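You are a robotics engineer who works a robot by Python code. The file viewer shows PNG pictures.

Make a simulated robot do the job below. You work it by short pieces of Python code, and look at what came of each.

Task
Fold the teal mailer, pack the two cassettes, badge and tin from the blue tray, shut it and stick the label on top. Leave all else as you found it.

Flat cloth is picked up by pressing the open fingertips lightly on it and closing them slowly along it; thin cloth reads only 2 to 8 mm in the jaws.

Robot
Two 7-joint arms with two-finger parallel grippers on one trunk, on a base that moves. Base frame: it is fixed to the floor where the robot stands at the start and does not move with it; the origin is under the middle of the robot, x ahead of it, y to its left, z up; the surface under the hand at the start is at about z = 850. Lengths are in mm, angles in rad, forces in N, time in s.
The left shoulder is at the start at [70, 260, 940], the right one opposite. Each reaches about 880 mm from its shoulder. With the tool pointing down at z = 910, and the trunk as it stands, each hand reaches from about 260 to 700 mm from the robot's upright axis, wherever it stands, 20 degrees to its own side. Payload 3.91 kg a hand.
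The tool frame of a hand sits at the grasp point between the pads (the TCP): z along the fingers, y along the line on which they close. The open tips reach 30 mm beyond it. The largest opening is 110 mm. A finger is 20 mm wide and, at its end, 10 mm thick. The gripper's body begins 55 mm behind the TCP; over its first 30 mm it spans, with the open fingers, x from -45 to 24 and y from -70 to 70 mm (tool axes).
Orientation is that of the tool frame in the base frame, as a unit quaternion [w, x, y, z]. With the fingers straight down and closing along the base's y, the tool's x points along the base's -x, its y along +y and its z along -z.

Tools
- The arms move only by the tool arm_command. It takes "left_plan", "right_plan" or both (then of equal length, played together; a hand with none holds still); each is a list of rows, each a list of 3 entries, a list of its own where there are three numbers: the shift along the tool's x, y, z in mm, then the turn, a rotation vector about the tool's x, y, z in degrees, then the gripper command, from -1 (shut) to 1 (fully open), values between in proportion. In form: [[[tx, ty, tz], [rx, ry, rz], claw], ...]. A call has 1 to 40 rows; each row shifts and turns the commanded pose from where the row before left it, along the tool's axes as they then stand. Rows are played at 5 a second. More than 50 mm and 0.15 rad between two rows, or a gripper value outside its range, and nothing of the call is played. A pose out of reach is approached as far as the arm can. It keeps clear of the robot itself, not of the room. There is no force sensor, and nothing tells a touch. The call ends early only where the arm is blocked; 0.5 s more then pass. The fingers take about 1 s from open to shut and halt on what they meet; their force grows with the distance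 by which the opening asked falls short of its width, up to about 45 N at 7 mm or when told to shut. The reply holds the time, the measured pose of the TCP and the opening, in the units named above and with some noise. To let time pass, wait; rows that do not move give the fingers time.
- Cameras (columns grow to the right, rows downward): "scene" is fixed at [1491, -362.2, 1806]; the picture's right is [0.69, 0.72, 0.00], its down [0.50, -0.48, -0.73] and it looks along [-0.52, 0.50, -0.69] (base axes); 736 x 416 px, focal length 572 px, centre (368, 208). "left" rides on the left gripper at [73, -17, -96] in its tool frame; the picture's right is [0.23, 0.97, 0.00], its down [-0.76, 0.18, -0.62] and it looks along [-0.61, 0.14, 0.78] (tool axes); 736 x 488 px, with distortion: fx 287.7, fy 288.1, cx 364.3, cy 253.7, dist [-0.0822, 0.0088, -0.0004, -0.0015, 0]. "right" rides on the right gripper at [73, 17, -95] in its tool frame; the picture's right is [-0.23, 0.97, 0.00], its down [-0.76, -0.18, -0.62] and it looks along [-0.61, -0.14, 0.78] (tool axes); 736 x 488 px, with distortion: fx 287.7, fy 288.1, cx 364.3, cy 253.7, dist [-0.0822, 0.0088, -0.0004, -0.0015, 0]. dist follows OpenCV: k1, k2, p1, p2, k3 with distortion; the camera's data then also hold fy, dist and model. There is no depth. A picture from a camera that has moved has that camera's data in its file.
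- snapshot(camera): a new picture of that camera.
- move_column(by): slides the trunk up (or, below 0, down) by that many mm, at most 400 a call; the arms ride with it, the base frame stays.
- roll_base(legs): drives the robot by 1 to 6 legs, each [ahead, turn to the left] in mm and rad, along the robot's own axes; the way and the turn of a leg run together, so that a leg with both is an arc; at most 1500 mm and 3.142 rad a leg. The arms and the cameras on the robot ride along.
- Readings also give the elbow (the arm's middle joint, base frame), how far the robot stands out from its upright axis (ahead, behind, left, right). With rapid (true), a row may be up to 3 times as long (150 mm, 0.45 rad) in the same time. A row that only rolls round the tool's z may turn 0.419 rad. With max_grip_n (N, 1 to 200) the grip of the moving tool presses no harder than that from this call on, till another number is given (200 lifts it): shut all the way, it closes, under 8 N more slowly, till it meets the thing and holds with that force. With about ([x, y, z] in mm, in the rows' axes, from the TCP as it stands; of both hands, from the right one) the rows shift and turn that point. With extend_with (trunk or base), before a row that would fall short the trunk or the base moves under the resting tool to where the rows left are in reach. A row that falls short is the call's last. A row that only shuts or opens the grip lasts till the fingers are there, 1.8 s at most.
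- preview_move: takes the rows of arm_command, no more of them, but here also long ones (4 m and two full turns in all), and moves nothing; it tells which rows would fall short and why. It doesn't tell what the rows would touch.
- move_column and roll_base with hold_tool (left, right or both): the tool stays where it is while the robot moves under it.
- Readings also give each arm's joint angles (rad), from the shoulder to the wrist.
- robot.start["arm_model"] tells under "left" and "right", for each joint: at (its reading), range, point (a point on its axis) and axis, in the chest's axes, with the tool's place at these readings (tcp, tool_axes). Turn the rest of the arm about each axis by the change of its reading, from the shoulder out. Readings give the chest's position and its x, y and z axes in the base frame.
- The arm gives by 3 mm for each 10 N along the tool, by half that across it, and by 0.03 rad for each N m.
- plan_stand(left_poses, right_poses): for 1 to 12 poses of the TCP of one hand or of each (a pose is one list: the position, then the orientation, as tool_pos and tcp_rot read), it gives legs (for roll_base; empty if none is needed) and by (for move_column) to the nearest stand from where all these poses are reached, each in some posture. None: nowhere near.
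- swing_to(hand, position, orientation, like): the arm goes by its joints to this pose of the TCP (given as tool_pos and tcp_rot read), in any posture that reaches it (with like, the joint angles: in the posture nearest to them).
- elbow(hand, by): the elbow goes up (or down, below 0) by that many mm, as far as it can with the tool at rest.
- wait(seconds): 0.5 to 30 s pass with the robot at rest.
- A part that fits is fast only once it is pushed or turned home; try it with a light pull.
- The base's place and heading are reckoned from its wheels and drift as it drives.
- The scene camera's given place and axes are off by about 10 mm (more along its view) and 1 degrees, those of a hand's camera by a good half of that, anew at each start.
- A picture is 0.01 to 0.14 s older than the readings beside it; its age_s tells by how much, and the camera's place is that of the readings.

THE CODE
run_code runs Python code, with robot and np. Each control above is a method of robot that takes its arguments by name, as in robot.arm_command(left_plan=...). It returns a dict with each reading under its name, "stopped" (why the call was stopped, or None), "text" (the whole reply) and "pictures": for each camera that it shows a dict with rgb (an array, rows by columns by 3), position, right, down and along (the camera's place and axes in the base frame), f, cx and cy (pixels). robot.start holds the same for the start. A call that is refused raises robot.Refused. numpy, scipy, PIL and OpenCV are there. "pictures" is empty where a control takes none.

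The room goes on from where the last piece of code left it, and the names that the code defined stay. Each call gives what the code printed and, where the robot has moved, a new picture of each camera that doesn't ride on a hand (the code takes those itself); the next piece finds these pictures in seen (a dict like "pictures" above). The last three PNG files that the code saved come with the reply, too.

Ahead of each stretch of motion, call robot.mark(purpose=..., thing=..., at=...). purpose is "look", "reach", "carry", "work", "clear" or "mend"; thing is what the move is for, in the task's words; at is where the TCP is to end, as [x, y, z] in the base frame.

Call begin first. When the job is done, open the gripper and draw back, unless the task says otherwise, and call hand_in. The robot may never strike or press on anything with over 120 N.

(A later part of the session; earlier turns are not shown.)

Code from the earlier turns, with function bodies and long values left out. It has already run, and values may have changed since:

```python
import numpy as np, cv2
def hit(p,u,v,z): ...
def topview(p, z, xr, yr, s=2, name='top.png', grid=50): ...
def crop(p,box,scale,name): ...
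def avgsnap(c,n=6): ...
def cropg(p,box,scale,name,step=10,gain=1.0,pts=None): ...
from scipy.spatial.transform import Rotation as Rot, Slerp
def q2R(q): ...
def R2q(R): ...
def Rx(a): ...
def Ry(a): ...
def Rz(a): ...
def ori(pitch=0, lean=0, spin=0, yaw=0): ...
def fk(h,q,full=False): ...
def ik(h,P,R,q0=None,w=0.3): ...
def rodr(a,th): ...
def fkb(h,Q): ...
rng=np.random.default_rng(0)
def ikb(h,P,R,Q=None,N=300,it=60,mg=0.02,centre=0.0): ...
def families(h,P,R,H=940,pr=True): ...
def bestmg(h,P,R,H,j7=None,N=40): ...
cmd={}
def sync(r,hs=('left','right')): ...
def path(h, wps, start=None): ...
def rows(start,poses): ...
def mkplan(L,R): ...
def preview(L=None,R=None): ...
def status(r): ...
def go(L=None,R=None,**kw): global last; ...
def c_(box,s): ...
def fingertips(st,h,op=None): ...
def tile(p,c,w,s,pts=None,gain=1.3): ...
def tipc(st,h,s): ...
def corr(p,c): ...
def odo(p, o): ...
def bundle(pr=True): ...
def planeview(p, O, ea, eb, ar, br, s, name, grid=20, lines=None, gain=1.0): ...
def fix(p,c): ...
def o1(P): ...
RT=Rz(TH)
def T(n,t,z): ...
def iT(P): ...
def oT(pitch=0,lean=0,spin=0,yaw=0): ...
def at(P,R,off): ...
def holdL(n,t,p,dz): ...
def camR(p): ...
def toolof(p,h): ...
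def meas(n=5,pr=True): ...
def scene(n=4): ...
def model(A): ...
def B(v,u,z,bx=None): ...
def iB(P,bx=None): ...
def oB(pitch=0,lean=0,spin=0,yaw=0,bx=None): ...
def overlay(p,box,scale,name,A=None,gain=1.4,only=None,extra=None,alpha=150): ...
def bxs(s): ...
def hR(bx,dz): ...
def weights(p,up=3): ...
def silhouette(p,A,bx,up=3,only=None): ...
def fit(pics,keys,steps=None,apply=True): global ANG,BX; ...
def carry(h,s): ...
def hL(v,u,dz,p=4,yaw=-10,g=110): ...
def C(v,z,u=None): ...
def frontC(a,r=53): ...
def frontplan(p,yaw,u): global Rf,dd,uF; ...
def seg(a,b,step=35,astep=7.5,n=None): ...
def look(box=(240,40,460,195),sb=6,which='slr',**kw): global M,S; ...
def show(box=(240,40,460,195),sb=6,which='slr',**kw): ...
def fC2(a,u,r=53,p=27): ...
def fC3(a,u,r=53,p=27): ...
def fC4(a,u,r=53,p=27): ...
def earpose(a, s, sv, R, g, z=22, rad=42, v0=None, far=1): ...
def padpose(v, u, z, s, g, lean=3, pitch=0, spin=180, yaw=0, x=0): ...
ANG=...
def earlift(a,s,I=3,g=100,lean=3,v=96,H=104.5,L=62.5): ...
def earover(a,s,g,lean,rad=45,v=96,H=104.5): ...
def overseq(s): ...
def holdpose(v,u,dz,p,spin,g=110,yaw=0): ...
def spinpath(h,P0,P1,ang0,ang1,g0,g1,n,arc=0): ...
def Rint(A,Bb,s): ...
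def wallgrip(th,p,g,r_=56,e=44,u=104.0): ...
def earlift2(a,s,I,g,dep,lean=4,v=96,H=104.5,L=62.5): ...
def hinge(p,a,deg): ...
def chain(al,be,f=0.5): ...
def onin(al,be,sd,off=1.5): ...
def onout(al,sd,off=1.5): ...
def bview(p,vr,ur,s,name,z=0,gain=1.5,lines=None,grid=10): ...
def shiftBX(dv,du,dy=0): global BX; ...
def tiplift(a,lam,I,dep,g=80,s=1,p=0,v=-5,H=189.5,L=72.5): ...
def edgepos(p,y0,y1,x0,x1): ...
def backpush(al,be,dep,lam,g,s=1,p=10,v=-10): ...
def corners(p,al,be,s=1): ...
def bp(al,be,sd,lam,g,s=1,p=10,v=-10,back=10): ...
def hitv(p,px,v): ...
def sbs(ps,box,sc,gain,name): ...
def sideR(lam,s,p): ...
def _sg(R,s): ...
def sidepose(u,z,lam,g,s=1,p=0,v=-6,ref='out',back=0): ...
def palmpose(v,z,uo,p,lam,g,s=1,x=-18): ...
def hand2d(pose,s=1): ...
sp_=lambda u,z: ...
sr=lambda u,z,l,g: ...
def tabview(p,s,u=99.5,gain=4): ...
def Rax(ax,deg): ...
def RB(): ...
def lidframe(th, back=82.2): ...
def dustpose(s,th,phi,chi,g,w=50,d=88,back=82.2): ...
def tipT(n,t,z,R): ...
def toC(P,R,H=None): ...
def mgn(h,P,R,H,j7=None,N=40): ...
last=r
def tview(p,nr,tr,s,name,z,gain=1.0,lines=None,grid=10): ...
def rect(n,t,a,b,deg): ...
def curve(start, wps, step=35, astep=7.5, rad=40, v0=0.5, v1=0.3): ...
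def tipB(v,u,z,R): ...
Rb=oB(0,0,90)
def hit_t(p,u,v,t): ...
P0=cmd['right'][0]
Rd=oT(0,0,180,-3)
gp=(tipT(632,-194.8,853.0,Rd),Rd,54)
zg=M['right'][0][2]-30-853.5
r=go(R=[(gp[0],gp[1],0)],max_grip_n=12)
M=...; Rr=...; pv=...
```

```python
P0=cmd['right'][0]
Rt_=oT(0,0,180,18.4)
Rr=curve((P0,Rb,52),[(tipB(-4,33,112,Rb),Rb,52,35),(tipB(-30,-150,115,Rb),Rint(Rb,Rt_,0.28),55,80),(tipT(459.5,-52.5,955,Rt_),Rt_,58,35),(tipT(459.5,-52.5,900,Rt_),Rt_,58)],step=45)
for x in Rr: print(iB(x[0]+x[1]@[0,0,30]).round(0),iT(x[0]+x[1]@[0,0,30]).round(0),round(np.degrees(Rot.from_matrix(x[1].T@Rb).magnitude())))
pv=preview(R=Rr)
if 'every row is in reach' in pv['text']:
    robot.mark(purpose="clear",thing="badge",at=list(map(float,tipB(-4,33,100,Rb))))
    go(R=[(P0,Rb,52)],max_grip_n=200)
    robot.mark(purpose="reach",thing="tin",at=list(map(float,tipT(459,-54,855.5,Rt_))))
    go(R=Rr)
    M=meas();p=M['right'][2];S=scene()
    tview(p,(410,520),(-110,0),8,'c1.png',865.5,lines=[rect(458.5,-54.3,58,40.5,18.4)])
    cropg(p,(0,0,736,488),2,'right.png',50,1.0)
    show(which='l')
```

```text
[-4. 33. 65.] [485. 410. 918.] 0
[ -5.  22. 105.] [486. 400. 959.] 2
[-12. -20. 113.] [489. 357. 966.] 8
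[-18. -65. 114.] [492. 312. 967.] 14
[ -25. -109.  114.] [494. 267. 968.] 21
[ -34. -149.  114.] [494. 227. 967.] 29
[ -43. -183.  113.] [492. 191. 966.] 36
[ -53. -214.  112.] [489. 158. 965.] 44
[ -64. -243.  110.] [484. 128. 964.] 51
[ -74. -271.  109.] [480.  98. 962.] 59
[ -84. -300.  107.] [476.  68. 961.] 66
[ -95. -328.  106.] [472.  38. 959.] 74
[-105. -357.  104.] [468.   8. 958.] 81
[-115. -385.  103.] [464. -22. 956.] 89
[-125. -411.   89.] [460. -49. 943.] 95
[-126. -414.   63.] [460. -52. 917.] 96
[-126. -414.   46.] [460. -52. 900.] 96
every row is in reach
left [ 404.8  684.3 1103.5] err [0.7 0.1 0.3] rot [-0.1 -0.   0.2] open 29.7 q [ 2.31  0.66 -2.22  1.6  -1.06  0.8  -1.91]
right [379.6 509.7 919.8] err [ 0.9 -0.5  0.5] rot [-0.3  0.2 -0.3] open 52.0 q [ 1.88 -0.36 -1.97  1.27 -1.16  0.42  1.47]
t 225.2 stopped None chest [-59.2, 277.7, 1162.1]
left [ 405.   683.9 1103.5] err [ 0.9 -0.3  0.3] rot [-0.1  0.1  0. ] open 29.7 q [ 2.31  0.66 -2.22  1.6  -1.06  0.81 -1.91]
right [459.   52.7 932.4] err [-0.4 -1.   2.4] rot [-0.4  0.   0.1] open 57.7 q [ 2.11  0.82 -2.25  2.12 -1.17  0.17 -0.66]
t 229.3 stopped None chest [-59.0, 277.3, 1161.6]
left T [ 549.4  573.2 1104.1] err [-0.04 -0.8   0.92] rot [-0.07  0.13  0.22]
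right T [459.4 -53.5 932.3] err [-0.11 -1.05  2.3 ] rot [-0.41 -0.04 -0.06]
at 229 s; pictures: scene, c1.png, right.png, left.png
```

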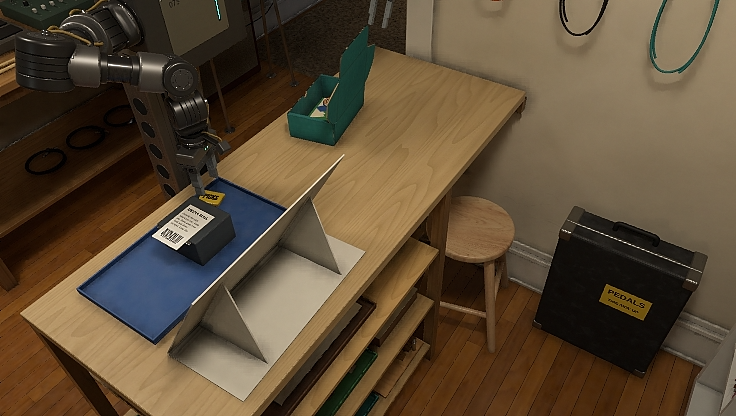

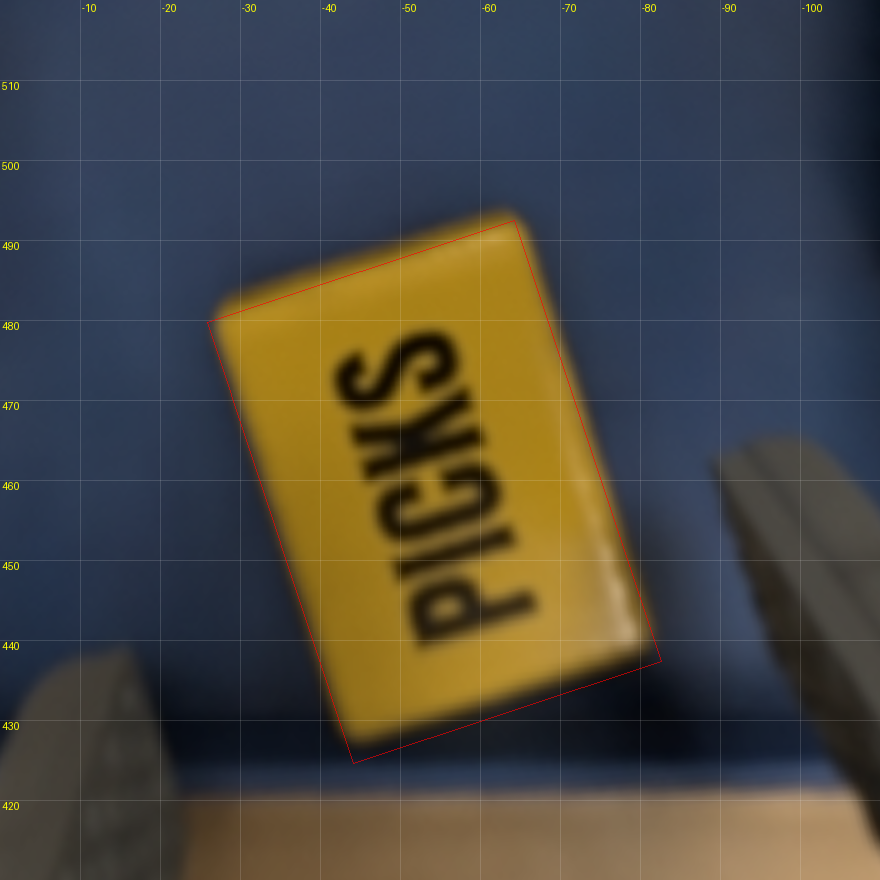

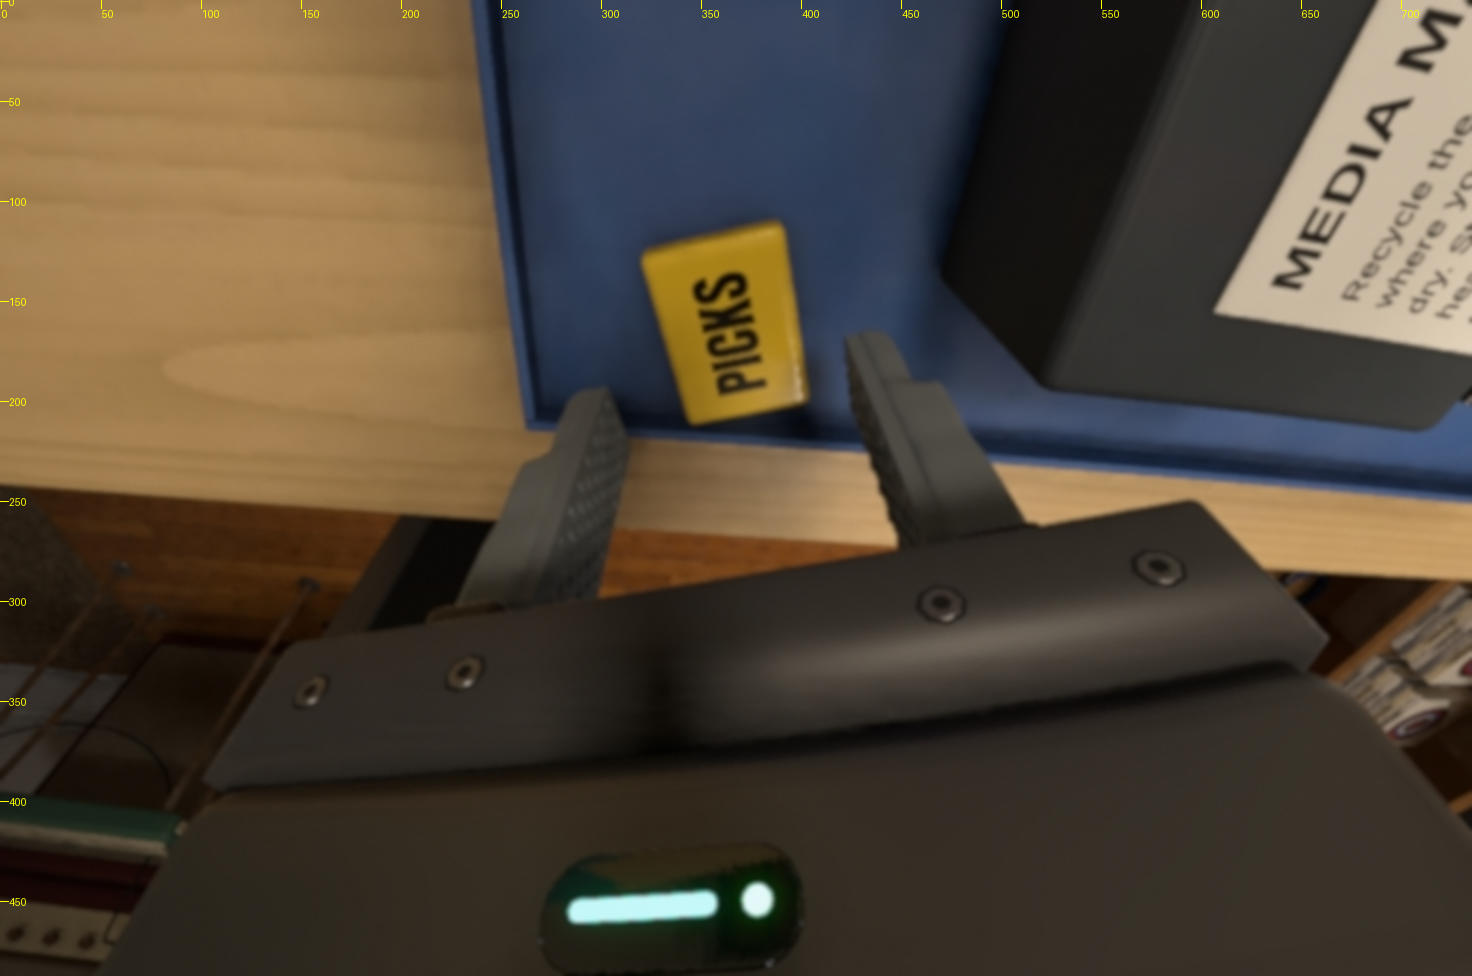

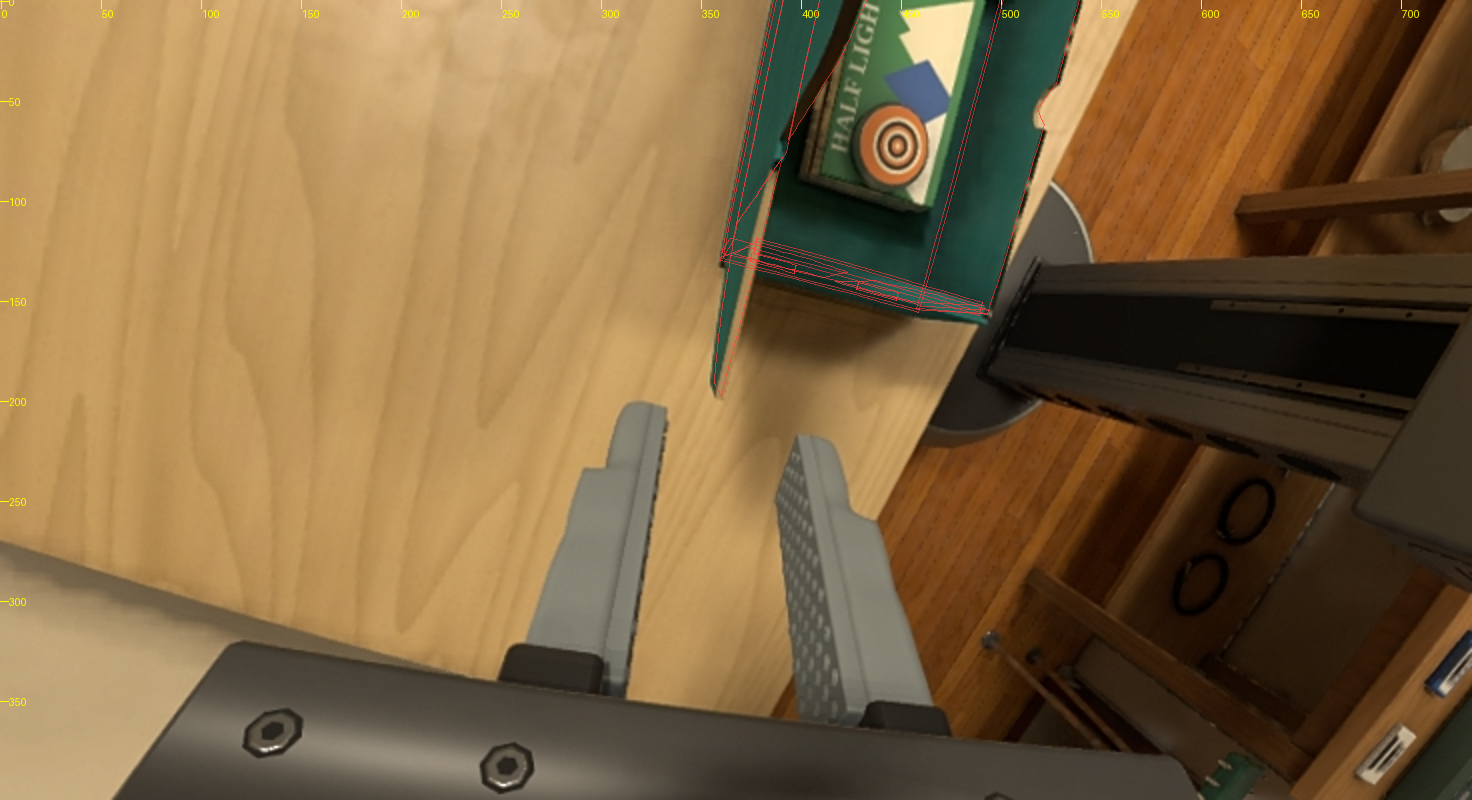

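```python
gp=(tipT(460,-53,854.8,Rt_),Rt_,52)
go(R=curve(cmd['right'],[gp],step=22,v1=0.25))
r=go(R=[(gp[0],gp[1],0)],max_grip_n=12)
M=meas();zg=M['right'][0][2]-30-853.5;print('tips over floor',zg);cropg(M['right'][2],(240,110,500,290),5,'c2.png',10,1.3)
if 36<r['right_opening']<44:
    Rr=curve(cmd['right'],[(tipT(460,-53,960,Rt_),Rt_,0,30),(tipB(-30,-165,115,Rb),Rint(Rb,Rt_,0.28),0,80),(tipB(-4,-22,112,Rb),Rb,0,35),(tipB(-4,-22,34+zg,Rb),Rb,0)],step=42,v1=0.2)
    for x in Rr: print(iB(x[0]+x[1]@[0,0,30]).round(0),iT(x[0]+x[1]@[0,0,30]).round(0),round(np.degrees(Rot.from_matrix(x[1].T@Rb).magnitude())))
    pv=preview(R=Rr)
    if 'every row is in reach' in pv['text']:
        robot.mark(purpose="carry",thing="tin",at=list(map(float,Rr[-1][0])))
        go(R=Rr)
        M=meas();print(iB(M['right'][0]));S=scene();show(which='lr')
```

```text
left [ 405.2  683.7 1103.6] err [ 1.1 -0.5  0.4] rot [-0.1  0.1  0. ] open 29.7 q [ 2.31  0.66 -2.22  1.6  -1.06  0.81 -1.91]
right [459.3  51.5 887.7] err [-0.7 -1.8  2.9] rot [-0.2 -0.3 -0. ] open 53.0 q [ 1.96  0.84 -2.21  2.09 -1.16  0.06 -0.69]
t 230.6 stopped None chest [-58.8, 277.1, 1161.6]
left [ 404.9  683.9 1103.6] err [ 0.8 -0.3  0.4] rot [-0.1  0.1  0. ] open 29.7 q [ 2.31  0.66 -2.22  1.6  -1.06  0.81 -1.91]
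right [458.8  51.8 888.1] err [-1.2 -1.5  3.3] rot [-0.2 -0.3 -0. ] open 41.3 q [ 1.96  0.84 -2.2   2.09 -1.16  0.06 -0.69]
t 231.9 stopped None chest [-59.2, 277.8, 1161.2]
left T [ 549.3  573.1 1104.2] err [-0.14 -0.87  1.01] rot [-0.07  0.12  0.22]
right T [459.1 -54.7 888.1] err [-0.88 -1.67  3.3 ] rot [-0.37 -0.27  0.03]
tips over floor 4.600947170230484
[-126. -415.   28.] [460. -53. 881.] 96
[-126. -415.   67.] [460. -53. 921.] 96
[-121. -403.  103.] [462. -41. 957.] 93
[-111. -377.  108.] [466. -13. 961.] 86
[-101. -351.  109.] [471.  15. 962.] 78
[ -91. -324.  110.] [475.  43. 963.] 71
[ -81. -298.  110.] [479.  71. 964.] 64
[ -71. -271.  111.] [484.  99. 965.] 56
[ -61. -245.  112.] [488. 127. 966.] 49
[ -51. -218.  113.] [492. 155. 967.] 42
[ -41. -189.  114.] [495. 185. 967.] 34
[ -32. -159.  114.] [498. 217. 968.] 27
[ -24. -125.  114.] [499. 251. 967.] 20
[-16. -88. 113.] [499. 289. 967.] 13
[ -9. -50. 112.] [498. 329. 966.] 5
[ -4. -23.  90.] [497. 355. 943.] 0
[ -4. -22.  65.] [497. 357. 918.] 0
[ -4. -22.  49.] [497. 357. 902.] 0
[ -4. -22.  39.] [497. 357. 892.] 0
every row is in reach
left [ 405.3  684.  1103.3] err [ 1.2 -0.2  0.1] rot [-0.   0.1  0.1] open 29.7 q [ 2.31  0.66 -2.22  1.6  -1.06  0.81 -1.91]
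right [402.1 458.9 920.7] err [-0.1 -1.6 -1.4] rot [-0.   0.2 -0.1] open 41.3 q [ 1.88 -0.2  -1.96  1.44 -1.16  0.36  1.46]
t 236.5 stopped None chest [-59.1, 278.2, 1160.7]
left T [ 549.4  573.6 1103.7] err [-0.07 -0.42  0.51] rot [-0.09  0.14  0.22]
right T [497.4 353.3 920.5] err [ 0.81 -3.39 -1.65] rot [-0.11  0.23 -0.11]
[ -3.91270082 -25.48335177  66.95196689]
at 237 s; pictures: scene, c2.png, left.png, right.png
```

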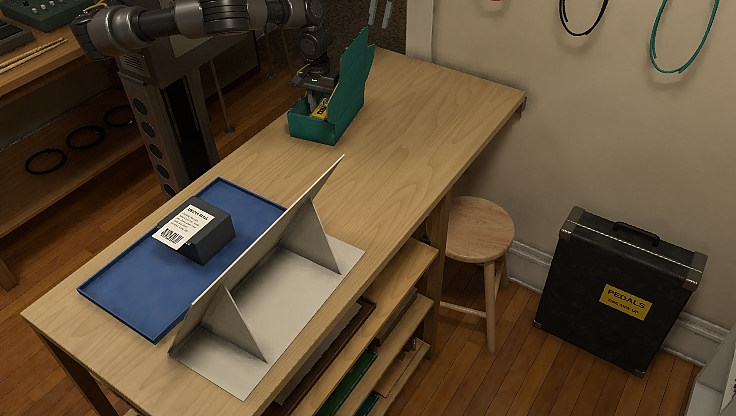

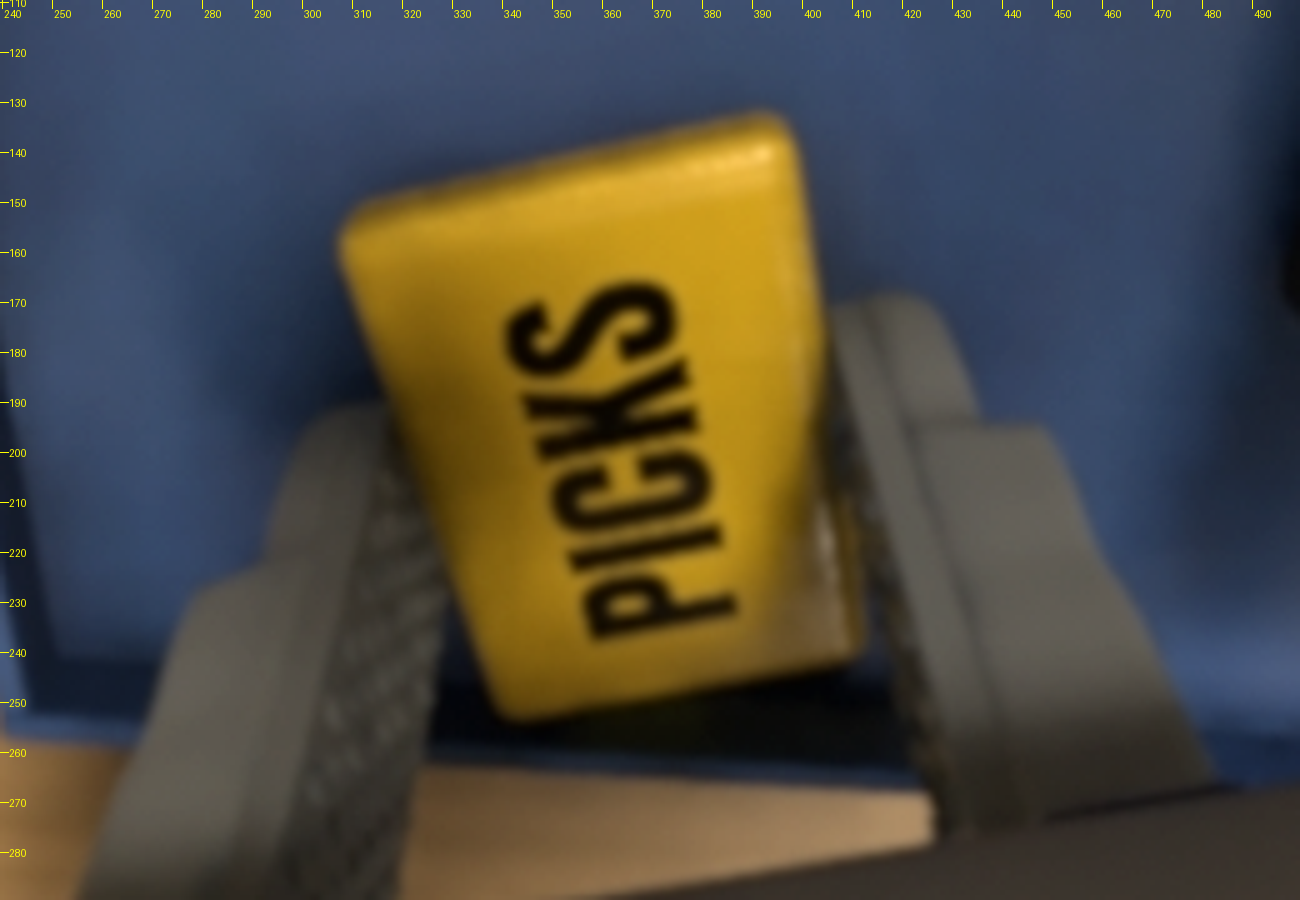

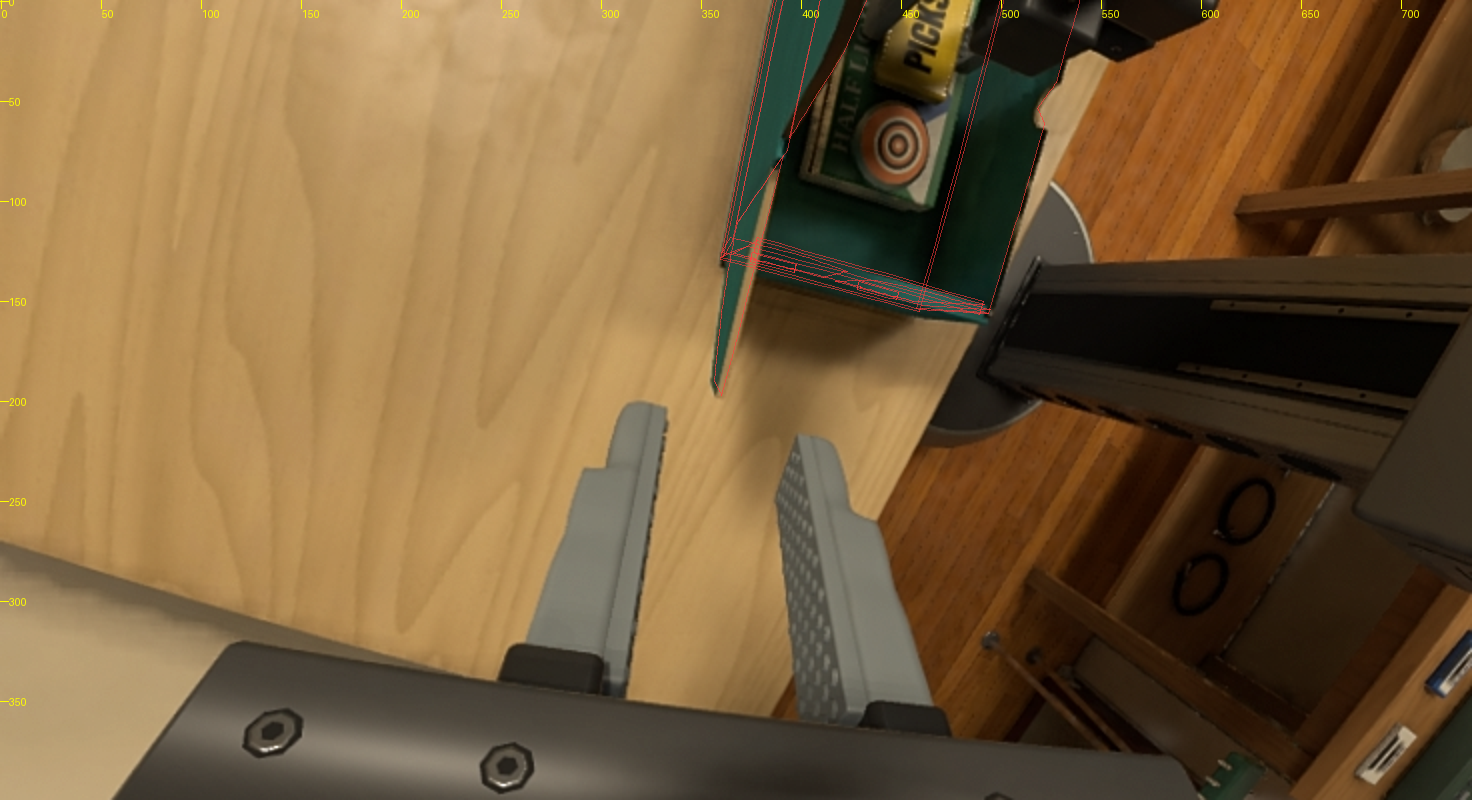

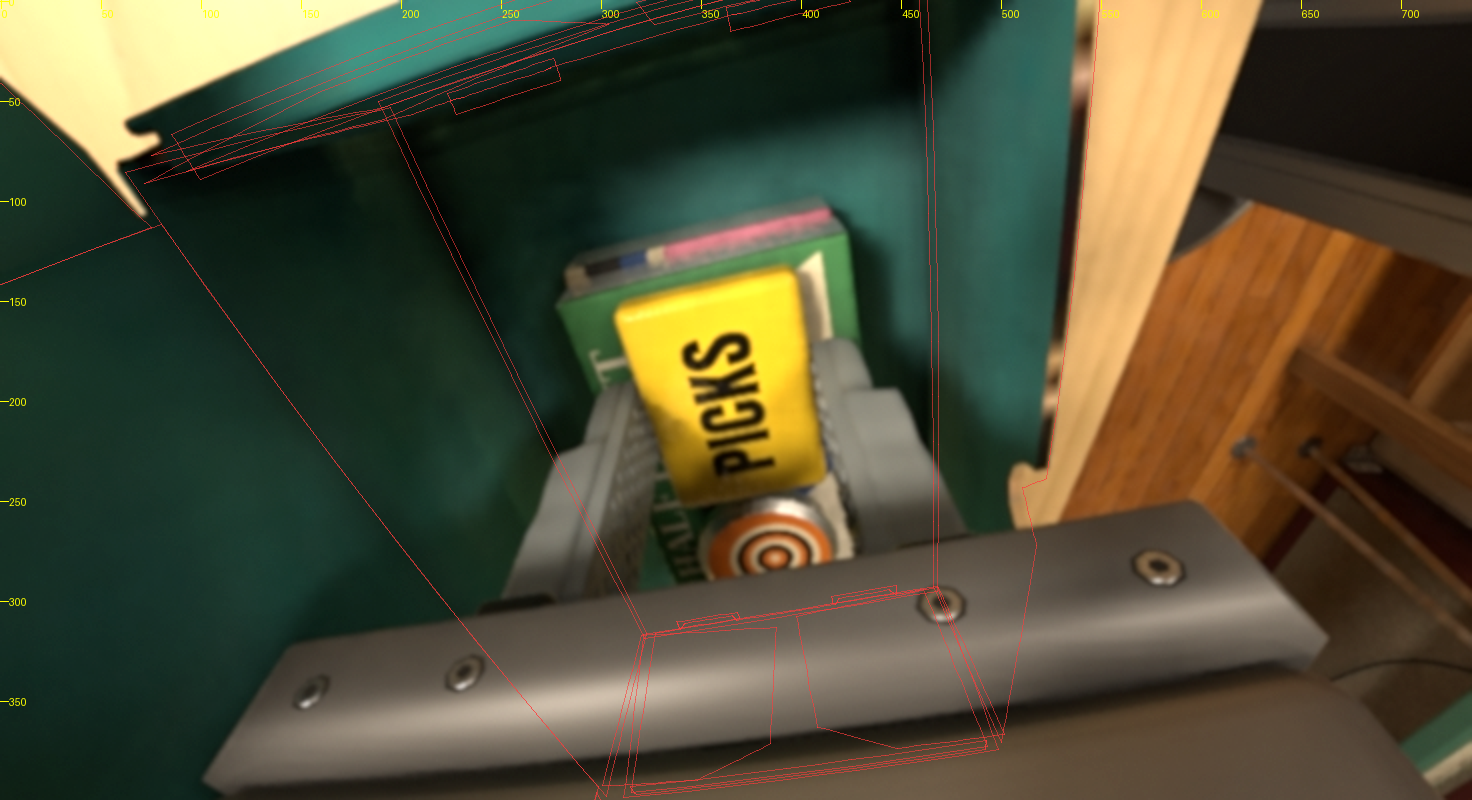

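```python
bk=ANG['back']
for chi in (10,0):
  for (th,phi) in [(-5.7,0),(-3,50),(0,102),(25,102),(40,102),(52,102)]:
    row=[]
    for h,s in (('left',1),('right',-1)):
        P,R,g=dustpose(s,th,phi,chi,5,w=45,d=91,back=bk)
        for H in (1060,1160,1260):
            m,q=mgn(h,P,R,H);row.append('%s%d %s'%(h[0],H,'--' if q is None else '%.2f(j4 %.2f)'%(m,q[3])))
    print(chi,th,phi,' | '.join(row))
```

```text
10 -5.7 0 l1060 0.27(j4 1.50) | l1160 0.35(j4 1.64) | l1260 0.42(j4 1.67) | r1060 0.12(j4 0.87) | r1160 0.34(j4 1.05) | r1260 0.38(j4 1.09)
10 -3 50 l1060 0.35(j4 1.83) | l1160 0.39(j4 1.96) | l1260 0.43(j4 1.99) | r1060 0.42(j4 1.38) | r1160 0.47(j4 1.52) | r1260 0.48(j4 1.55)
10 0 102 l1060 0.35(j4 1.87) | l1160 0.36(j4 2.00) | l1260 0.38(j4 2.02) | r1060 0.30(j4 1.44) | r1160 0.33(j4 1.56) | r1260 0.34(j4 1.58)
10 25 102 l1060 0.15(j4 2.37) | l1160 0.08(j4 2.44) | l1260 0.12(j4 2.40) | r1060 0.39(j4 2.03) | r1160 0.33(j4 2.09) | r1260 0.27(j4 2.05)
10 40 102 l1060 -- | l1160 -- | l1260 -- | r1060 0.24(j4 2.27) | r1160 0.13(j4 2.27) | r1260 0.12(j4 2.16)
10 52 102 l1060 -- | l1160 -- | l1260 0.01(j4 2.41) | r1060 0.02(j4 2.40) | r1160 0.06(j4 2.33) | r1260 0.21(j4 2.17)
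0 -5.7 0 l1060 0.19(j4 1.44) | l1160 0.29(j4 1.59) | l1260 0.34(j4 1.63) | r1060 -- | r1160 0.18(j4 0.94) | r1260 0.24(j4 0.99)
0 -3 50 l1060 0.27(j4 1.67) | l1160 0.33(j4 1.81) | l1260 0.37(j4 1.84) | r1060 0.22(j4 1.15) | r1160 0.31(j4 1.29) | r1260 0.34(j4 1.33)
0 0 102 l1060 0.34(j4 1.73) | l1160 0.37(j4 1.87) | l1260 0.40(j4 1.89) | r1060 0.23(j4 1.22) | r1160 0.29(j4 1.39) | r1260 0.31(j4 1.41)
0 25 102 l1060 0.25(j4 2.26) | l1160 0.16(j4 2.35) | l1260 0.18(j4 2.33) | r1060 0.43(j4 1.91) | r1160 0.40(j4 1.98) | r1260 0.35(j4 1.96)
0 40 102 l1060 0.02(j4 2.50) | l1160 -- | l1260 0.05(j4 2.46) | r1060 0.33(j4 2.18) | r1160 0.26(j4 2.21) | r1260 0.22(j4 2.13)
0 52 102 l1060 -- | l1160 -- | l1260 0.02(j4 2.44) | r1060 0.17(j4 2.34) | r1160 0.06(j4 2.31) | r1260 0.14(j4 2.16)
at 237 s; pictures: none, as the robot has not moved
```

```python
def scan(name,h,P,R,Hs=(1160,1260,1310,1360,1410),j7=None):
    row=[]
    for H in Hs:
        m,q=mgn(h,P,R,H,j7,N=60);row.append('%d %s'%(H,'--          ' if q is None else '%.2f(%.2f %.1f)'%(m,q[3],q[6])))
    print('%-22s'%name,h[0],' | '.join(row))
U=RB()@np.array([0,1.,0]);V=RB()@np.array([1.,0,0]);Z=np.array([0,0,1.])
for h,s in (('left',1),('right',-1)):
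    P,R,g=dustpose(s,-5.7,0,10,5,w=45,d=91,back=bk);scan('start',h,P,R);scan('start up',h,at(P,R,[0,0,60]),R)
    for th in (33,42,50):
        P,R,g=dustpose(s,th,102,7,5,w=45,d=91,back=bk);scan('th%d'%th,h,P,R);scan('th%d out'%th,h,P+Z*28+U*s*85,R)
R=oB(-20,0,180);scan('backstop','left',tipB(86,35,55,R),R)
R=oB(10,0,90)
for v,z in((-70,215),(-85,150),(-62,85)):
    scan('tuck',"right",at(B(v,0,z),R,[0,-55*np.sign((R.T@V)[1]),30]),R)
```

```text
start                  l 1160 0.36(1.64 -1.8) | 1260 0.41(1.67 -1.8) | 1310 0.43(1.65 -1.8) | 1360 0.46(1.60 -1.9) | 1410 0.48(1.53 -2.0)
start up               l 1160 0.29(1.56 -1.9) | 1260 0.38(1.64 -1.9) | 1310 0.39(1.65 -1.9) | 1360 0.43(1.63 -1.9) | 1410 0.46(1.59 -1.9)
th33                   l 1160 0.01(2.51 1.2) | 1260 0.07(2.45 1.4) | 1310 0.09(2.37 1.5) | 1360 0.16(2.26 -1.6) | 1410 0.29(2.15 -1.3)
th33 out               l 1160 --           | 1260 --           | 1310 --           | 1360 0.07(2.44 -1.7) | 1410 0.17(2.32 -1.6)
th42                   l 1160 --           | 1260 0.00(2.46 -1.2) | 1310 0.07(2.36 -1.2) | 1360 0.16(2.24 -1.1) | 1410 0.26(2.11 -0.8)
th42 out               l 1160 --           | 1260 --           | 1310 --           | 1360 0.10(2.42 -1.0) | 1410 0.22(2.29 -0.7)
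th50                   l 1160 --           | 1260 0.03(2.45 -1.2) | 1310 0.02(2.31 -0.8) | 1360 0.10(2.19 -0.7) | 1410 0.16(2.04 -0.4)
th50 out               l 1160 --           | 1260 --           | 1310 0.02(2.49 -0.6) | 1360 0.14(2.37 -0.5) | 1410 0.18(2.22 -0.3)
start                  r 1160 0.34(1.04 -2.2) | 1260 0.38(1.09 -2.1) | 1310 0.38(1.06 -2.2) | 1360 0.36(1.00 -2.2) | 1410 0.34(0.86 -2.3)
start up               r 1160 0.23(0.87 -2.3) | 1260 0.33(1.03 -2.2) | 1310 0.38(1.06 -2.2) | 1360 0.38(1.04 -2.2) | 1410 0.37(0.96 -2.3)
th33                   r 1160 0.28(2.18 0.7) | 1260 0.21(2.11 0.8) | 1310 0.20(2.04 0.7) | 1360 0.33(1.99 -2.1) | 1410 0.47(1.89 -2.0)
th33 out               r 1160 0.21(2.31 0.6) | 1260 0.25(2.27 0.6) | 1310 0.31(2.21 0.6) | 1360 0.32(2.12 0.5) | 1410 0.47(2.03 -1.6)
th42                   r 1160 0.14(2.27 1.0) | 1260 0.18(2.18 -1.9) | 1310 0.31(2.10 -1.6) | 1360 0.41(2.00 -1.5) | 1410 0.52(1.85 -0.6)
th42 out               r 1160 0.10(2.41 0.8) | 1260 0.18(2.34 1.0) | 1310 0.14(2.25 1.0) | 1360 0.37(2.15 -2.1) | 1410 0.48(2.03 -0.4)
th50                   r 1160 0.03(2.32 -1.7) | 1260 0.24(2.19 -1.4) | 1310 0.32(2.09 -1.1) | 1360 0.39(1.97 -0.9) | 1410 0.45(1.81 -0.2)
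th50 out               r 1160 0.05(2.46 -2.2) | 1260 0.17(2.34 -1.5) | 1310 0.26(2.25 -1.0) | 1360 0.39(2.12 -0.4) | 1410 0.39(1.98 0.2)
backstop               l 1160 0.25(1.09 -0.4) | 1260 0.29(0.98 -0.4) | 1310 0.28(0.85 -0.5) | 1360 0.25(0.60 -0.6) | 1410 0.15(0.37 2.6)
tuck                   r 1160 0.22(1.51 1.5) | 1260 0.21(1.61 1.6) | 1310 0.19(1.62 1.6) | 1360 0.19(1.58 1.6) | 1410 0.19(1.53 1.6)
tuck                   r 1160 0.22(1.65 1.7) | 1260 0.20(1.66 1.7) | 1310 0.19(1.63 1.6) | 1360 0.18(1.58 1.6) | 1410 0.18(1.51 1.5)
tuck                   r 1160 0.20(1.57 1.6) | 1260 0.18(1.52 1.5) | 1310 0.18(1.45 1.5) | 1360 0.18(1.36 1.4) | 1410 0.19(1.24 1.2)
at 237 s; pictures: none, as the robot has not moved
```

```python
def toC2(P,R,H,a=0,dh=0):
    A=np.array(last['chest axes']);c=np.array(last['chest position'],float);c[2]=H
    c=c+A[0]*a;A=(Rz(dh)@A.T).T
    return A@(np.array(P,float)-c),A@R
def mg2(h,P,R,H,a=0,dh=0,fam=True,N=50,qref=None):
    Pc,Rc=toC2(P,R,H,a,dh)
    Q0=np.array([2.2,0.3,-2.0,1.5,-0.8,0.4,0])+rng.normal(0,1,(N,7))*[.4,.3,.4,.4,.5 if fam else 1,.7,0];Q0[:,6]=rng.uniform(-3,3,N)
    Q,e,mg,pts=ikb(h,Pc,Rc,Q0,it=30,mg=0.0);ok=(e<1)&(Q[:,2]<0)
    if fam: ok&=Q[:,4]<0
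    if not ok.any(): return -1,None
    i=np.where(ok)[0][np.argmax(mg[ok])];return mg[i],Q[i]
ST=[(1160,0,0),(1060,0,0),(1160,-60,0),(1260,-60,0),(1160,-90,0),(1160,0,12),(1160,-40,12)]
def scan2(name,h,P,R,ST_=None,fam=True):
    print('%-12s'%name,h[0],' | '.join('%-15s'%('--' if q is None else '%.2f(%.1f %.1f)'%(m,q[3],q[6])) for st in (ST_ or ST) for m,q in [mg2(h,P,R,*st,fam=fam)]))
print(ST)
for h,s in (('left',1),('right',-1)):
    P,R,g=dustpose(s,-5.7,0,12,5,w=45,d=91,back=bk);scan2('start',h,P,R);scan2('start up',h,at(P,R,[0,0,50]),R)
    for th in (33,45):
        P,R,g=dustpose(s,th,102,7,5,w=45,d=91,back=bk);scan2('th%d'%th,h,P,R);scan2('th%d out'%th,h,P+Z*28+U*s*85,R)
R=oB(-20,0,180);scan2('backstop','left',tipB(86,35,55,R),R)
```

```text
[(1160, 0, 0), (1060, 0, 0), (1160, -60, 0), (1260, -60, 0), (1160, -90, 0), (1160, 0, 12), (1160, -40, 12)]
start        l 0.37(1.7 -1.8)  | 0.29(1.5 -1.9)  | 0.33(1.3 -2.0)  | 0.35(1.4 -2.0)  | 0.28(1.1 -2.2)  | 0.39(1.4 -1.9)  | 0.31(1.1 -2.1) 
start up     l 0.33(1.6 -1.9)  | 0.21(1.4 -2.1)  | 0.27(1.2 -2.1)  | 0.32(1.3 -2.0)  | 0.17(1.0 -2.2)  | 0.36(1.3 -2.0)  | 0.25(1.0 -2.2) 
th33         l 0.01(2.5 1.2)   | 0.05(2.5 0.9)   | 0.20(2.3 0.9)   | 0.22(2.2 1.0)   | 0.30(2.2 0.8)   | 0.20(2.3 1.0)   | 0.33(2.2 0.8)  
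th33 out     l --              | --              | 0.06(2.4 0.7)   | 0.10(2.4 0.9)   | 0.17(2.3 0.6)   | 0.06(2.5 0.8)   | 0.20(2.3 0.6)  
th45         l --              | --              | 0.09(2.4 1.4)   | 0.07(2.3 -1.4)  | 0.17(2.3 1.2)   | 0.03(2.4 1.5)   | 0.13(2.3 1.2)  
th45 out     l --              | --              | --              | 0.05(2.5 -2.0)  | 0.03(2.5 1.1)   | --              | 0.06(2.5 1.1)  
start        r 0.37(1.1 -2.1)  | 0.17(0.8 -2.3)  | --              | 0.07(0.6 -2.3)  | --              | 0.39(1.4 -2.0)  | 0.33(1.2 -2.1) 
start up     r 0.29(0.9 -2.3)  | --              | --              | --              | --              | 0.34(1.3 -2.0)  | 0.24(1.1 -2.2) 
th33         r 0.27(2.2 0.7)   | 0.37(2.1 0.6)   | 0.36(2.0 0.5)   | 0.33(1.9 0.4)   | 0.39(1.9 0.3)   | 0.13(2.4 1.0)   | 0.24(2.3 0.8)  
th33 out     r 0.21(2.3 0.6)   | 0.28(2.2 0.4)   | 0.42(2.1 0.3)   | 0.43(2.1 0.3)   | 0.46(2.0 0.2)   | 0.01(2.5 0.7)   | 0.13(2.4 0.6)  
th45         r 0.06(2.3 1.2)   | 0.20(2.3 0.9)   | 0.23(2.1 0.8)   | 0.34(2.0 -1.5)  | 0.30(2.0 0.6)   | 0.01(2.5 1.6)   | 0.13(2.4 1.3)  
th45 out     r 0.07(2.4 0.9)   | 0.09(2.4 0.7)   | 0.27(2.2 0.6)   | 0.35(2.2 -2.0)  | 0.36(2.1 0.4)   | --              | --             
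backstop     l 0.24(1.1 -0.4)  | 0.14(1.1 -0.5)  | --              | --              | --              | --              | --
at 237 s; pictures: none, as the robot has not moved
```

```python
def flatR(psi,side,pitch=90):
    # fingers level, pointing along psi (table frame); side=+1: camera on the left of the fingers, -1: on the right
    return oT(pitch,0,180+90*side,psi)
print(flatR(0,1).round(2)[:,0],RT[:,1].round(2))
ST2=[(860,0,0),(940,0,0),(1060,0,0),(1160,0,0),(1060,-60,0),(1060,0,-25),(1060,0,-50)]
print(ST2)
for psi in (0,20,40,55,70,90):
    for side in (1,-1):
        R=flatR(psi,side);c=np.array([520,-240]) if psi<60 else np.array([535,-238])
        scan2('pick %d %d'%(psi,side),'right',tipT(c[0],c[1],930,R),R,ST2,fam=False)
for psi in (-78,-58,-38,-23,-8,12,60,102,122):
    for side in (1,-1):
        R=flatR(psi,side)
        scan2('put %d %d'%(psi,side),'right',tipB(-42 if psi<50 else 42,-20,88,R),R,ST2,fam=False)
```

```text
[-0.23  0.97  0.  ] [-0.23  0.97  0.  ]
[(860, 0, 0), (940, 0, 0), (1060, 0, 0), (1160, 0, 0), (1060, -60, 0), (1060, 0, -25), (1060, 0, -50)]
pick 0 1     r 0.10(2.3 -2.9)  | --              | 0.25(2.2 2.7)   | 0.34(2.0 2.7)   | 0.16(2.1 2.8)   | 0.52(1.9 2.5)   | 0.56(1.5 2.3)  
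pick 0 -1    r 0.24(2.3 0.2)   | 0.22(2.3 -0.0)  | 0.31(2.2 -0.4)  | 0.48(2.0 -0.5)  | 0.44(2.1 -0.3)  | 0.58(1.9 -0.2)  | 0.80(1.5 -0.2) 
pick 20 1    r 0.01(2.0 -3.0)  | 0.04(2.0 3.0)   | 0.16(2.0 2.7)   | 0.06(1.8 2.9)   | 0.02(1.7 -3.0)  | 0.43(1.7 2.6)   | 0.62(1.1 2.3)  
pick 20 -1   r 0.49(2.0 0.0)   | 0.48(2.0 0.1)   | 0.55(2.0 -0.1)  | 0.52(1.8 -0.2)  | 0.68(1.8 -0.1)  | 0.81(1.7 -0.1)  | 0.77(1.2 -0.2) 
pick 40 1    r 0.06(1.7 -2.9)  | 0.10(1.7 -2.9)  | 0.08(1.7 2.9)   | 0.03(1.5 3.0)   | 0.01(1.5 3.0)   | 0.55(1.3 2.4)   | 0.43(0.5 2.6)  
pick 40 -1   r 0.79(1.7 -0.0)  | 0.76(1.8 0.1)   | 0.83(1.7 0.0)   | 0.60(1.5 0.0)   | 0.99(1.5 -0.0)  | 1.13(1.4 -0.3)  | 0.54(0.6 -0.2) 
pick 55 1    r 0.06(1.5 2.9)   | 0.13(1.5 -2.9)  | 0.13(1.3 -2.8)  | 0.25(1.1 -2.8)  | 0.38(1.1 -2.6)  | 0.67(0.9 2.3)   | --             
pick 55 -1   r 0.94(1.5 -0.1)  | 0.92(1.5 0.0)   | 0.88(1.4 0.1)   | 0.37(1.1 0.3)   | 0.90(1.2 0.1)   | 0.84(1.0 -0.5)  | --             
pick 70 1    r 0.53(1.1 -2.4)  | 0.53(1.1 -2.4)  | 0.51(1.0 2.4)   | 0.42(0.9 2.4)   | 0.35(0.7 2.3)   | 0.14(0.2 2.9)   | --             
pick 70 -1   r 0.55(1.2 0.2)   | 0.56(1.2 -0.1)  | 0.52(1.1 -0.2)  | 0.43(0.9 -0.5)  | 0.43(0.8 -0.2)  | 0.17(0.2 -0.2)  | --             
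pick 90 1    r 0.02(0.7 -3.0)  | 0.02(0.7 2.9)   | --              | --              | --              | --              | --             
pick 90 -1   r 0.02(0.7 0.1)   | 0.03(0.7 -0.0)  | --              | --              | --              | --              | --             
put -78 1    r --              | --              | --              | --              | --              | --              | --             
put -78 -1   r --              | --              | --              | --              | --              | --              | --             
put -58 1    r --              | --              | --              | --              | --              | --              | --             
put -58 -1   r --              | --              | --              | --              | --              | --              | --             
put -38 1    r --              | --              | --              | --              | --              | --              | --             
put -38 -1   r --              | --              | --              | --              | --              | --              | --             
put -23 1    r --              | --              | --              | --              | --              | --              | --             
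put -23 -1   r --              | --              | --              | --              | --              | --              | --             
put -8 1     r --              | --              | --              | 0.01(1.8 0.9)   | --              | --              | --             
put -8 -1    r --              | --              | --              | 0.01(1.8 -2.2)  | --              | --              | --             
put 12 1     r --              | --              | 0.02(2.3 0.5)   | 0.17(2.1 0.9)   | 0.07(2.2 0.7)   | 0.04(2.0 -2.4)  | --             
put 12 -1    r --              | --              | 0.01(2.3 -2.7)  | 0.10(2.1 -2.2)  | 0.08(2.2 -2.5)  | 0.04(2.0 0.7)   | --             
put 60 1     r 0.25(2.1 -2.8)  | 0.08(2.1 2.9)   | 0.43(2.1 2.5)   | 0.57(1.9 2.2)   | 0.56(1.9 2.4)   | 0.34(1.7 2.5)   | --             
put 60 -1    r 0.39(2.1 0.2)   | 0.36(2.2 -0.2)  | 0.42(2.1 -0.3)  | 0.58(1.9 -0.5)  | 0.62(1.9 -0.6)  | 0.42(1.7 -0.3)  | --             
put 102 1    r 0.37(1.5 -2.6)  | 0.35(1.5 2.6)   | 0.52(1.5 2.5)   | 0.64(1.4 2.4)   | 0.57(1.2 2.4)   | 0.17(0.9 2.8)   | --             
put 102 -1   r 0.88(1.6 0.2)   | 0.88(1.6 0.0)   | 0.86(1.6 -0.2)  | 0.81(1.4 -0.4)  | 0.76(1.3 -0.3)  | 0.18(0.9 -0.3)  | --             
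put 122 1    r 0.58(1.1 -2.4)  | 0.50(1.1 -2.5)  | 0.61(1.0 2.3)   | 0.57(0.9 2.4)   | 0.45(0.6 2.5)   | --              | --             
put 122 -1   r 0.69(1.2 0.1)   | 0.70(1.2 0.0)   | 0.68(1.2 -0.2)  | 0.60(1.0 -0.3)  | 0.50(0.7 -0.1)  | --              | --
at 237 s; pictures: none, as the robot has not moved
```

```python
ST=[(1160,-25,12),(1160,-45,12),(1160,-65,12),(1220,-25,12),(1220,-45,12),(1220,-65,12),(1280,-45,12),(1220,-45,9)]
print(ST)
for h,s in (('left',1),('right',-1)):
    P,R,g=dustpose(s,-5.7,0,12,5,w=45,d=91,back=bk);scan2('start',h,P,R);scan2('start up',h,at(P,R,[0,0,50]),R)
    for th in (38,45):
        P,R,g=dustpose(s,th,102,5,5,w=45,d=91,back=bk);scan2('th%d'%th,h,P,R);scan2('th%d out'%th,h,P+Z*28+U*s*85,R)
    for p_ in (-10,0,10):
        R=oB(p_,0,180);scan2('stop%d'%p_,h,tipB(88,s*50,58,R),R)
```

```text
[(1160, -25, 12), (1160, -45, 12), (1160, -65, 12), (1220, -25, 12), (1220, -45, 12), (1220, -65, 12), (1280, -45, 12), (1220, -45, 9)]
start        l 0.37(1.2 -2.0)  | 0.32(1.0 -2.1)  | 0.26(0.9 -2.2)  | 0.38(1.2 -2.0)  | 0.36(1.1 -2.1)  | 0.34(0.9 -2.2)  | 0.39(1.1 -2.1)  | 0.37(1.2 -2.0) 
start up     l 0.31(1.1 -2.1)  | 0.25(0.9 -2.3)  | 0.08(0.7 -2.3)  | 0.33(1.2 -2.0)  | 0.29(1.1 -2.1)  | 0.23(0.9 -2.2)  | 0.36(1.1 -2.1)  | 0.32(1.2 -2.1) 
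th38         l 0.25(2.3 1.0)   | 0.31(2.2 0.9)   | 0.33(2.1 0.8)   | 0.23(2.2 1.0)   | 0.26(2.2 0.9)   | 0.29(2.1 0.8)   | 0.23(2.1 0.9)   | 0.26(2.2 1.0)  
th38 out     l 0.10(2.4 0.8)   | 0.17(2.3 0.7)   | 0.25(2.3 0.6)   | 0.12(2.4 0.9)   | 0.19(2.3 0.8)   | 0.27(2.2 0.7)   | 0.25(2.3 0.8)   | 0.14(2.4 0.8)  
th45         l 0.14(2.3 1.2)   | 0.19(2.3 1.1)   | 0.23(2.2 1.0)   | 0.07(2.3 1.3)   | 0.13(2.2 1.2)   | 0.18(2.1 1.0)   | 0.09(2.1 1.2)   | 0.12(2.2 1.3)  
th45 out     l 0.02(2.5 1.1)   | 0.09(2.4 1.0)   | 0.17(2.3 0.9)   | 0.06(2.5 1.3)   | 0.13(2.4 1.1)   | 0.19(2.3 0.9)   | 0.22(2.3 -1.9)  | 0.08(2.4 1.2)  
stop-10      l 0.11(0.8 -0.5)  | --              | --              | 0.10(0.7 -0.5)  | --              | --              | --              | 0.05(0.6 -0.6) 
stop0        l 0.28(1.1 -0.4)  | 0.21(0.9 -0.5)  | 0.12(0.8 -0.4)  | 0.28(1.0 -0.4)  | 0.21(0.8 -0.5)  | 0.12(0.8 -0.4)  | 0.18(0.7 -0.5)  | 0.31(1.0 -0.4) 
stop10       l 0.36(1.3 -0.2)  | 0.32(1.2 -0.3)  | 0.28(1.0 -0.4)  | 0.35(1.3 -0.2)  | 0.32(1.1 -0.3)  | 0.28(1.0 -0.4)  | 0.32(1.1 -0.4)  | 0.39(1.3 -0.2) 
start        r 0.35(1.3 -2.1)  | 0.33(1.1 -2.2)  | 0.25(1.0 -2.2)  | 0.40(1.3 -2.0)  | 0.36(1.2 -2.1)  | 0.33(1.0 -2.2)  | 0.41(1.2 -2.1)  | 0.35(1.1 -2.2) 
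start up     r 0.26(1.2 -2.2)  | 0.22(1.0 -2.2)  | 0.14(0.8 -2.5)  | 0.34(1.3 -2.1)  | 0.32(1.1 -2.2)  | 0.26(1.0 -2.3)  | 0.36(1.2 -2.2)  | 0.31(1.0 -2.2) 
th38         r 0.16(2.4 1.0)   | 0.21(2.3 0.9)   | 0.28(2.2 0.8)   | 0.19(2.3 1.1)   | 0.25(2.3 0.9)   | 0.29(2.2 0.8)   | 0.21(2.2 0.9)   | 0.30(2.2 0.8)  
th38 out     r 0.04(2.5 0.7)   | 0.10(2.4 0.6)   | 0.17(2.3 0.5)   | 0.05(2.5 0.8)   | 0.12(2.4 0.7)   | 0.19(2.3 0.6)   | 0.18(2.3 0.7)   | 0.17(2.3 0.6)  
th45         r 0.09(2.4 1.3)   | 0.15(2.4 1.1)   | 0.21(2.3 1.0)   | 0.09(2.4 1.4)   | 0.15(2.3 1.3)   | 0.18(2.2 1.1)   | 0.08(2.2 1.3)   | 0.18(2.2 1.1)  
th45 out     r --              | 0.02(2.5 0.9)   | 0.09(2.4 0.8)   | --              | 0.06(2.5 1.1)   | 0.13(2.4 0.9)   | 0.04(2.4 1.2)   | 0.11(2.4 1.0)  
stop-10      r 0.25(0.9 -0.5)  | 0.11(0.6 -0.7)  | --              | 0.26(0.8 -0.6)  | 0.13(0.6 -0.7)  | --              | 0.05(0.5 -0.6)  | --             
stop0        r 0.37(1.2 -0.3)  | 0.33(1.1 -0.4)  | 0.32(0.9 -0.5)  | 0.39(1.2 -0.3)  | 0.36(1.1 -0.4)  | 0.32(0.9 -0.5)  | 0.35(1.0 -0.5)  | 0.27(0.9 -0.5) 
stop10       r 0.42(1.4 -0.2)  | 0.41(1.3 -0.2)  | 0.40(1.2 -0.3)  | 0.42(1.4 -0.2)  | 0.43(1.3 -0.3)  | 0.42(1.2 -0.3)  | 0.44(1.2 -0.3)  | 0.37(1.2 -0.3)
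at 237 s; pictures: none, as the robot has not moved
```

```python
S=scene(6)
cropg(S,(60,0,330,230),5,'c1.png',10,2.0)
for px in [(228,128),(270,75),(293,83),(247,141),(100,135),(45,160),(120,110)]:
    print(px,iT(hit(S,*px,0)).round(0))
print(iT([-63.1,278.1,0]).round(0),last['robot x, y, heading'],last['stands out'])
```

```text
(228, 128) [-691.  973.    0.]
(270, 75) [-859. 1513.    0.]
(293, 83) [-681. 1516.    0.]
(247, 141) [-524.  942.    0.]
(100, 135) [-1233.   557.     0.]
(45, 160) [-1294.   266.     0.]
(120, 110) [-1336.   771.     0.]
[  2. 285.   0.] [-63.1, 278.1, 0.25] [612.0, 284.0, 556.0, 327.0]
at 237 s; pictures: c1.png
```

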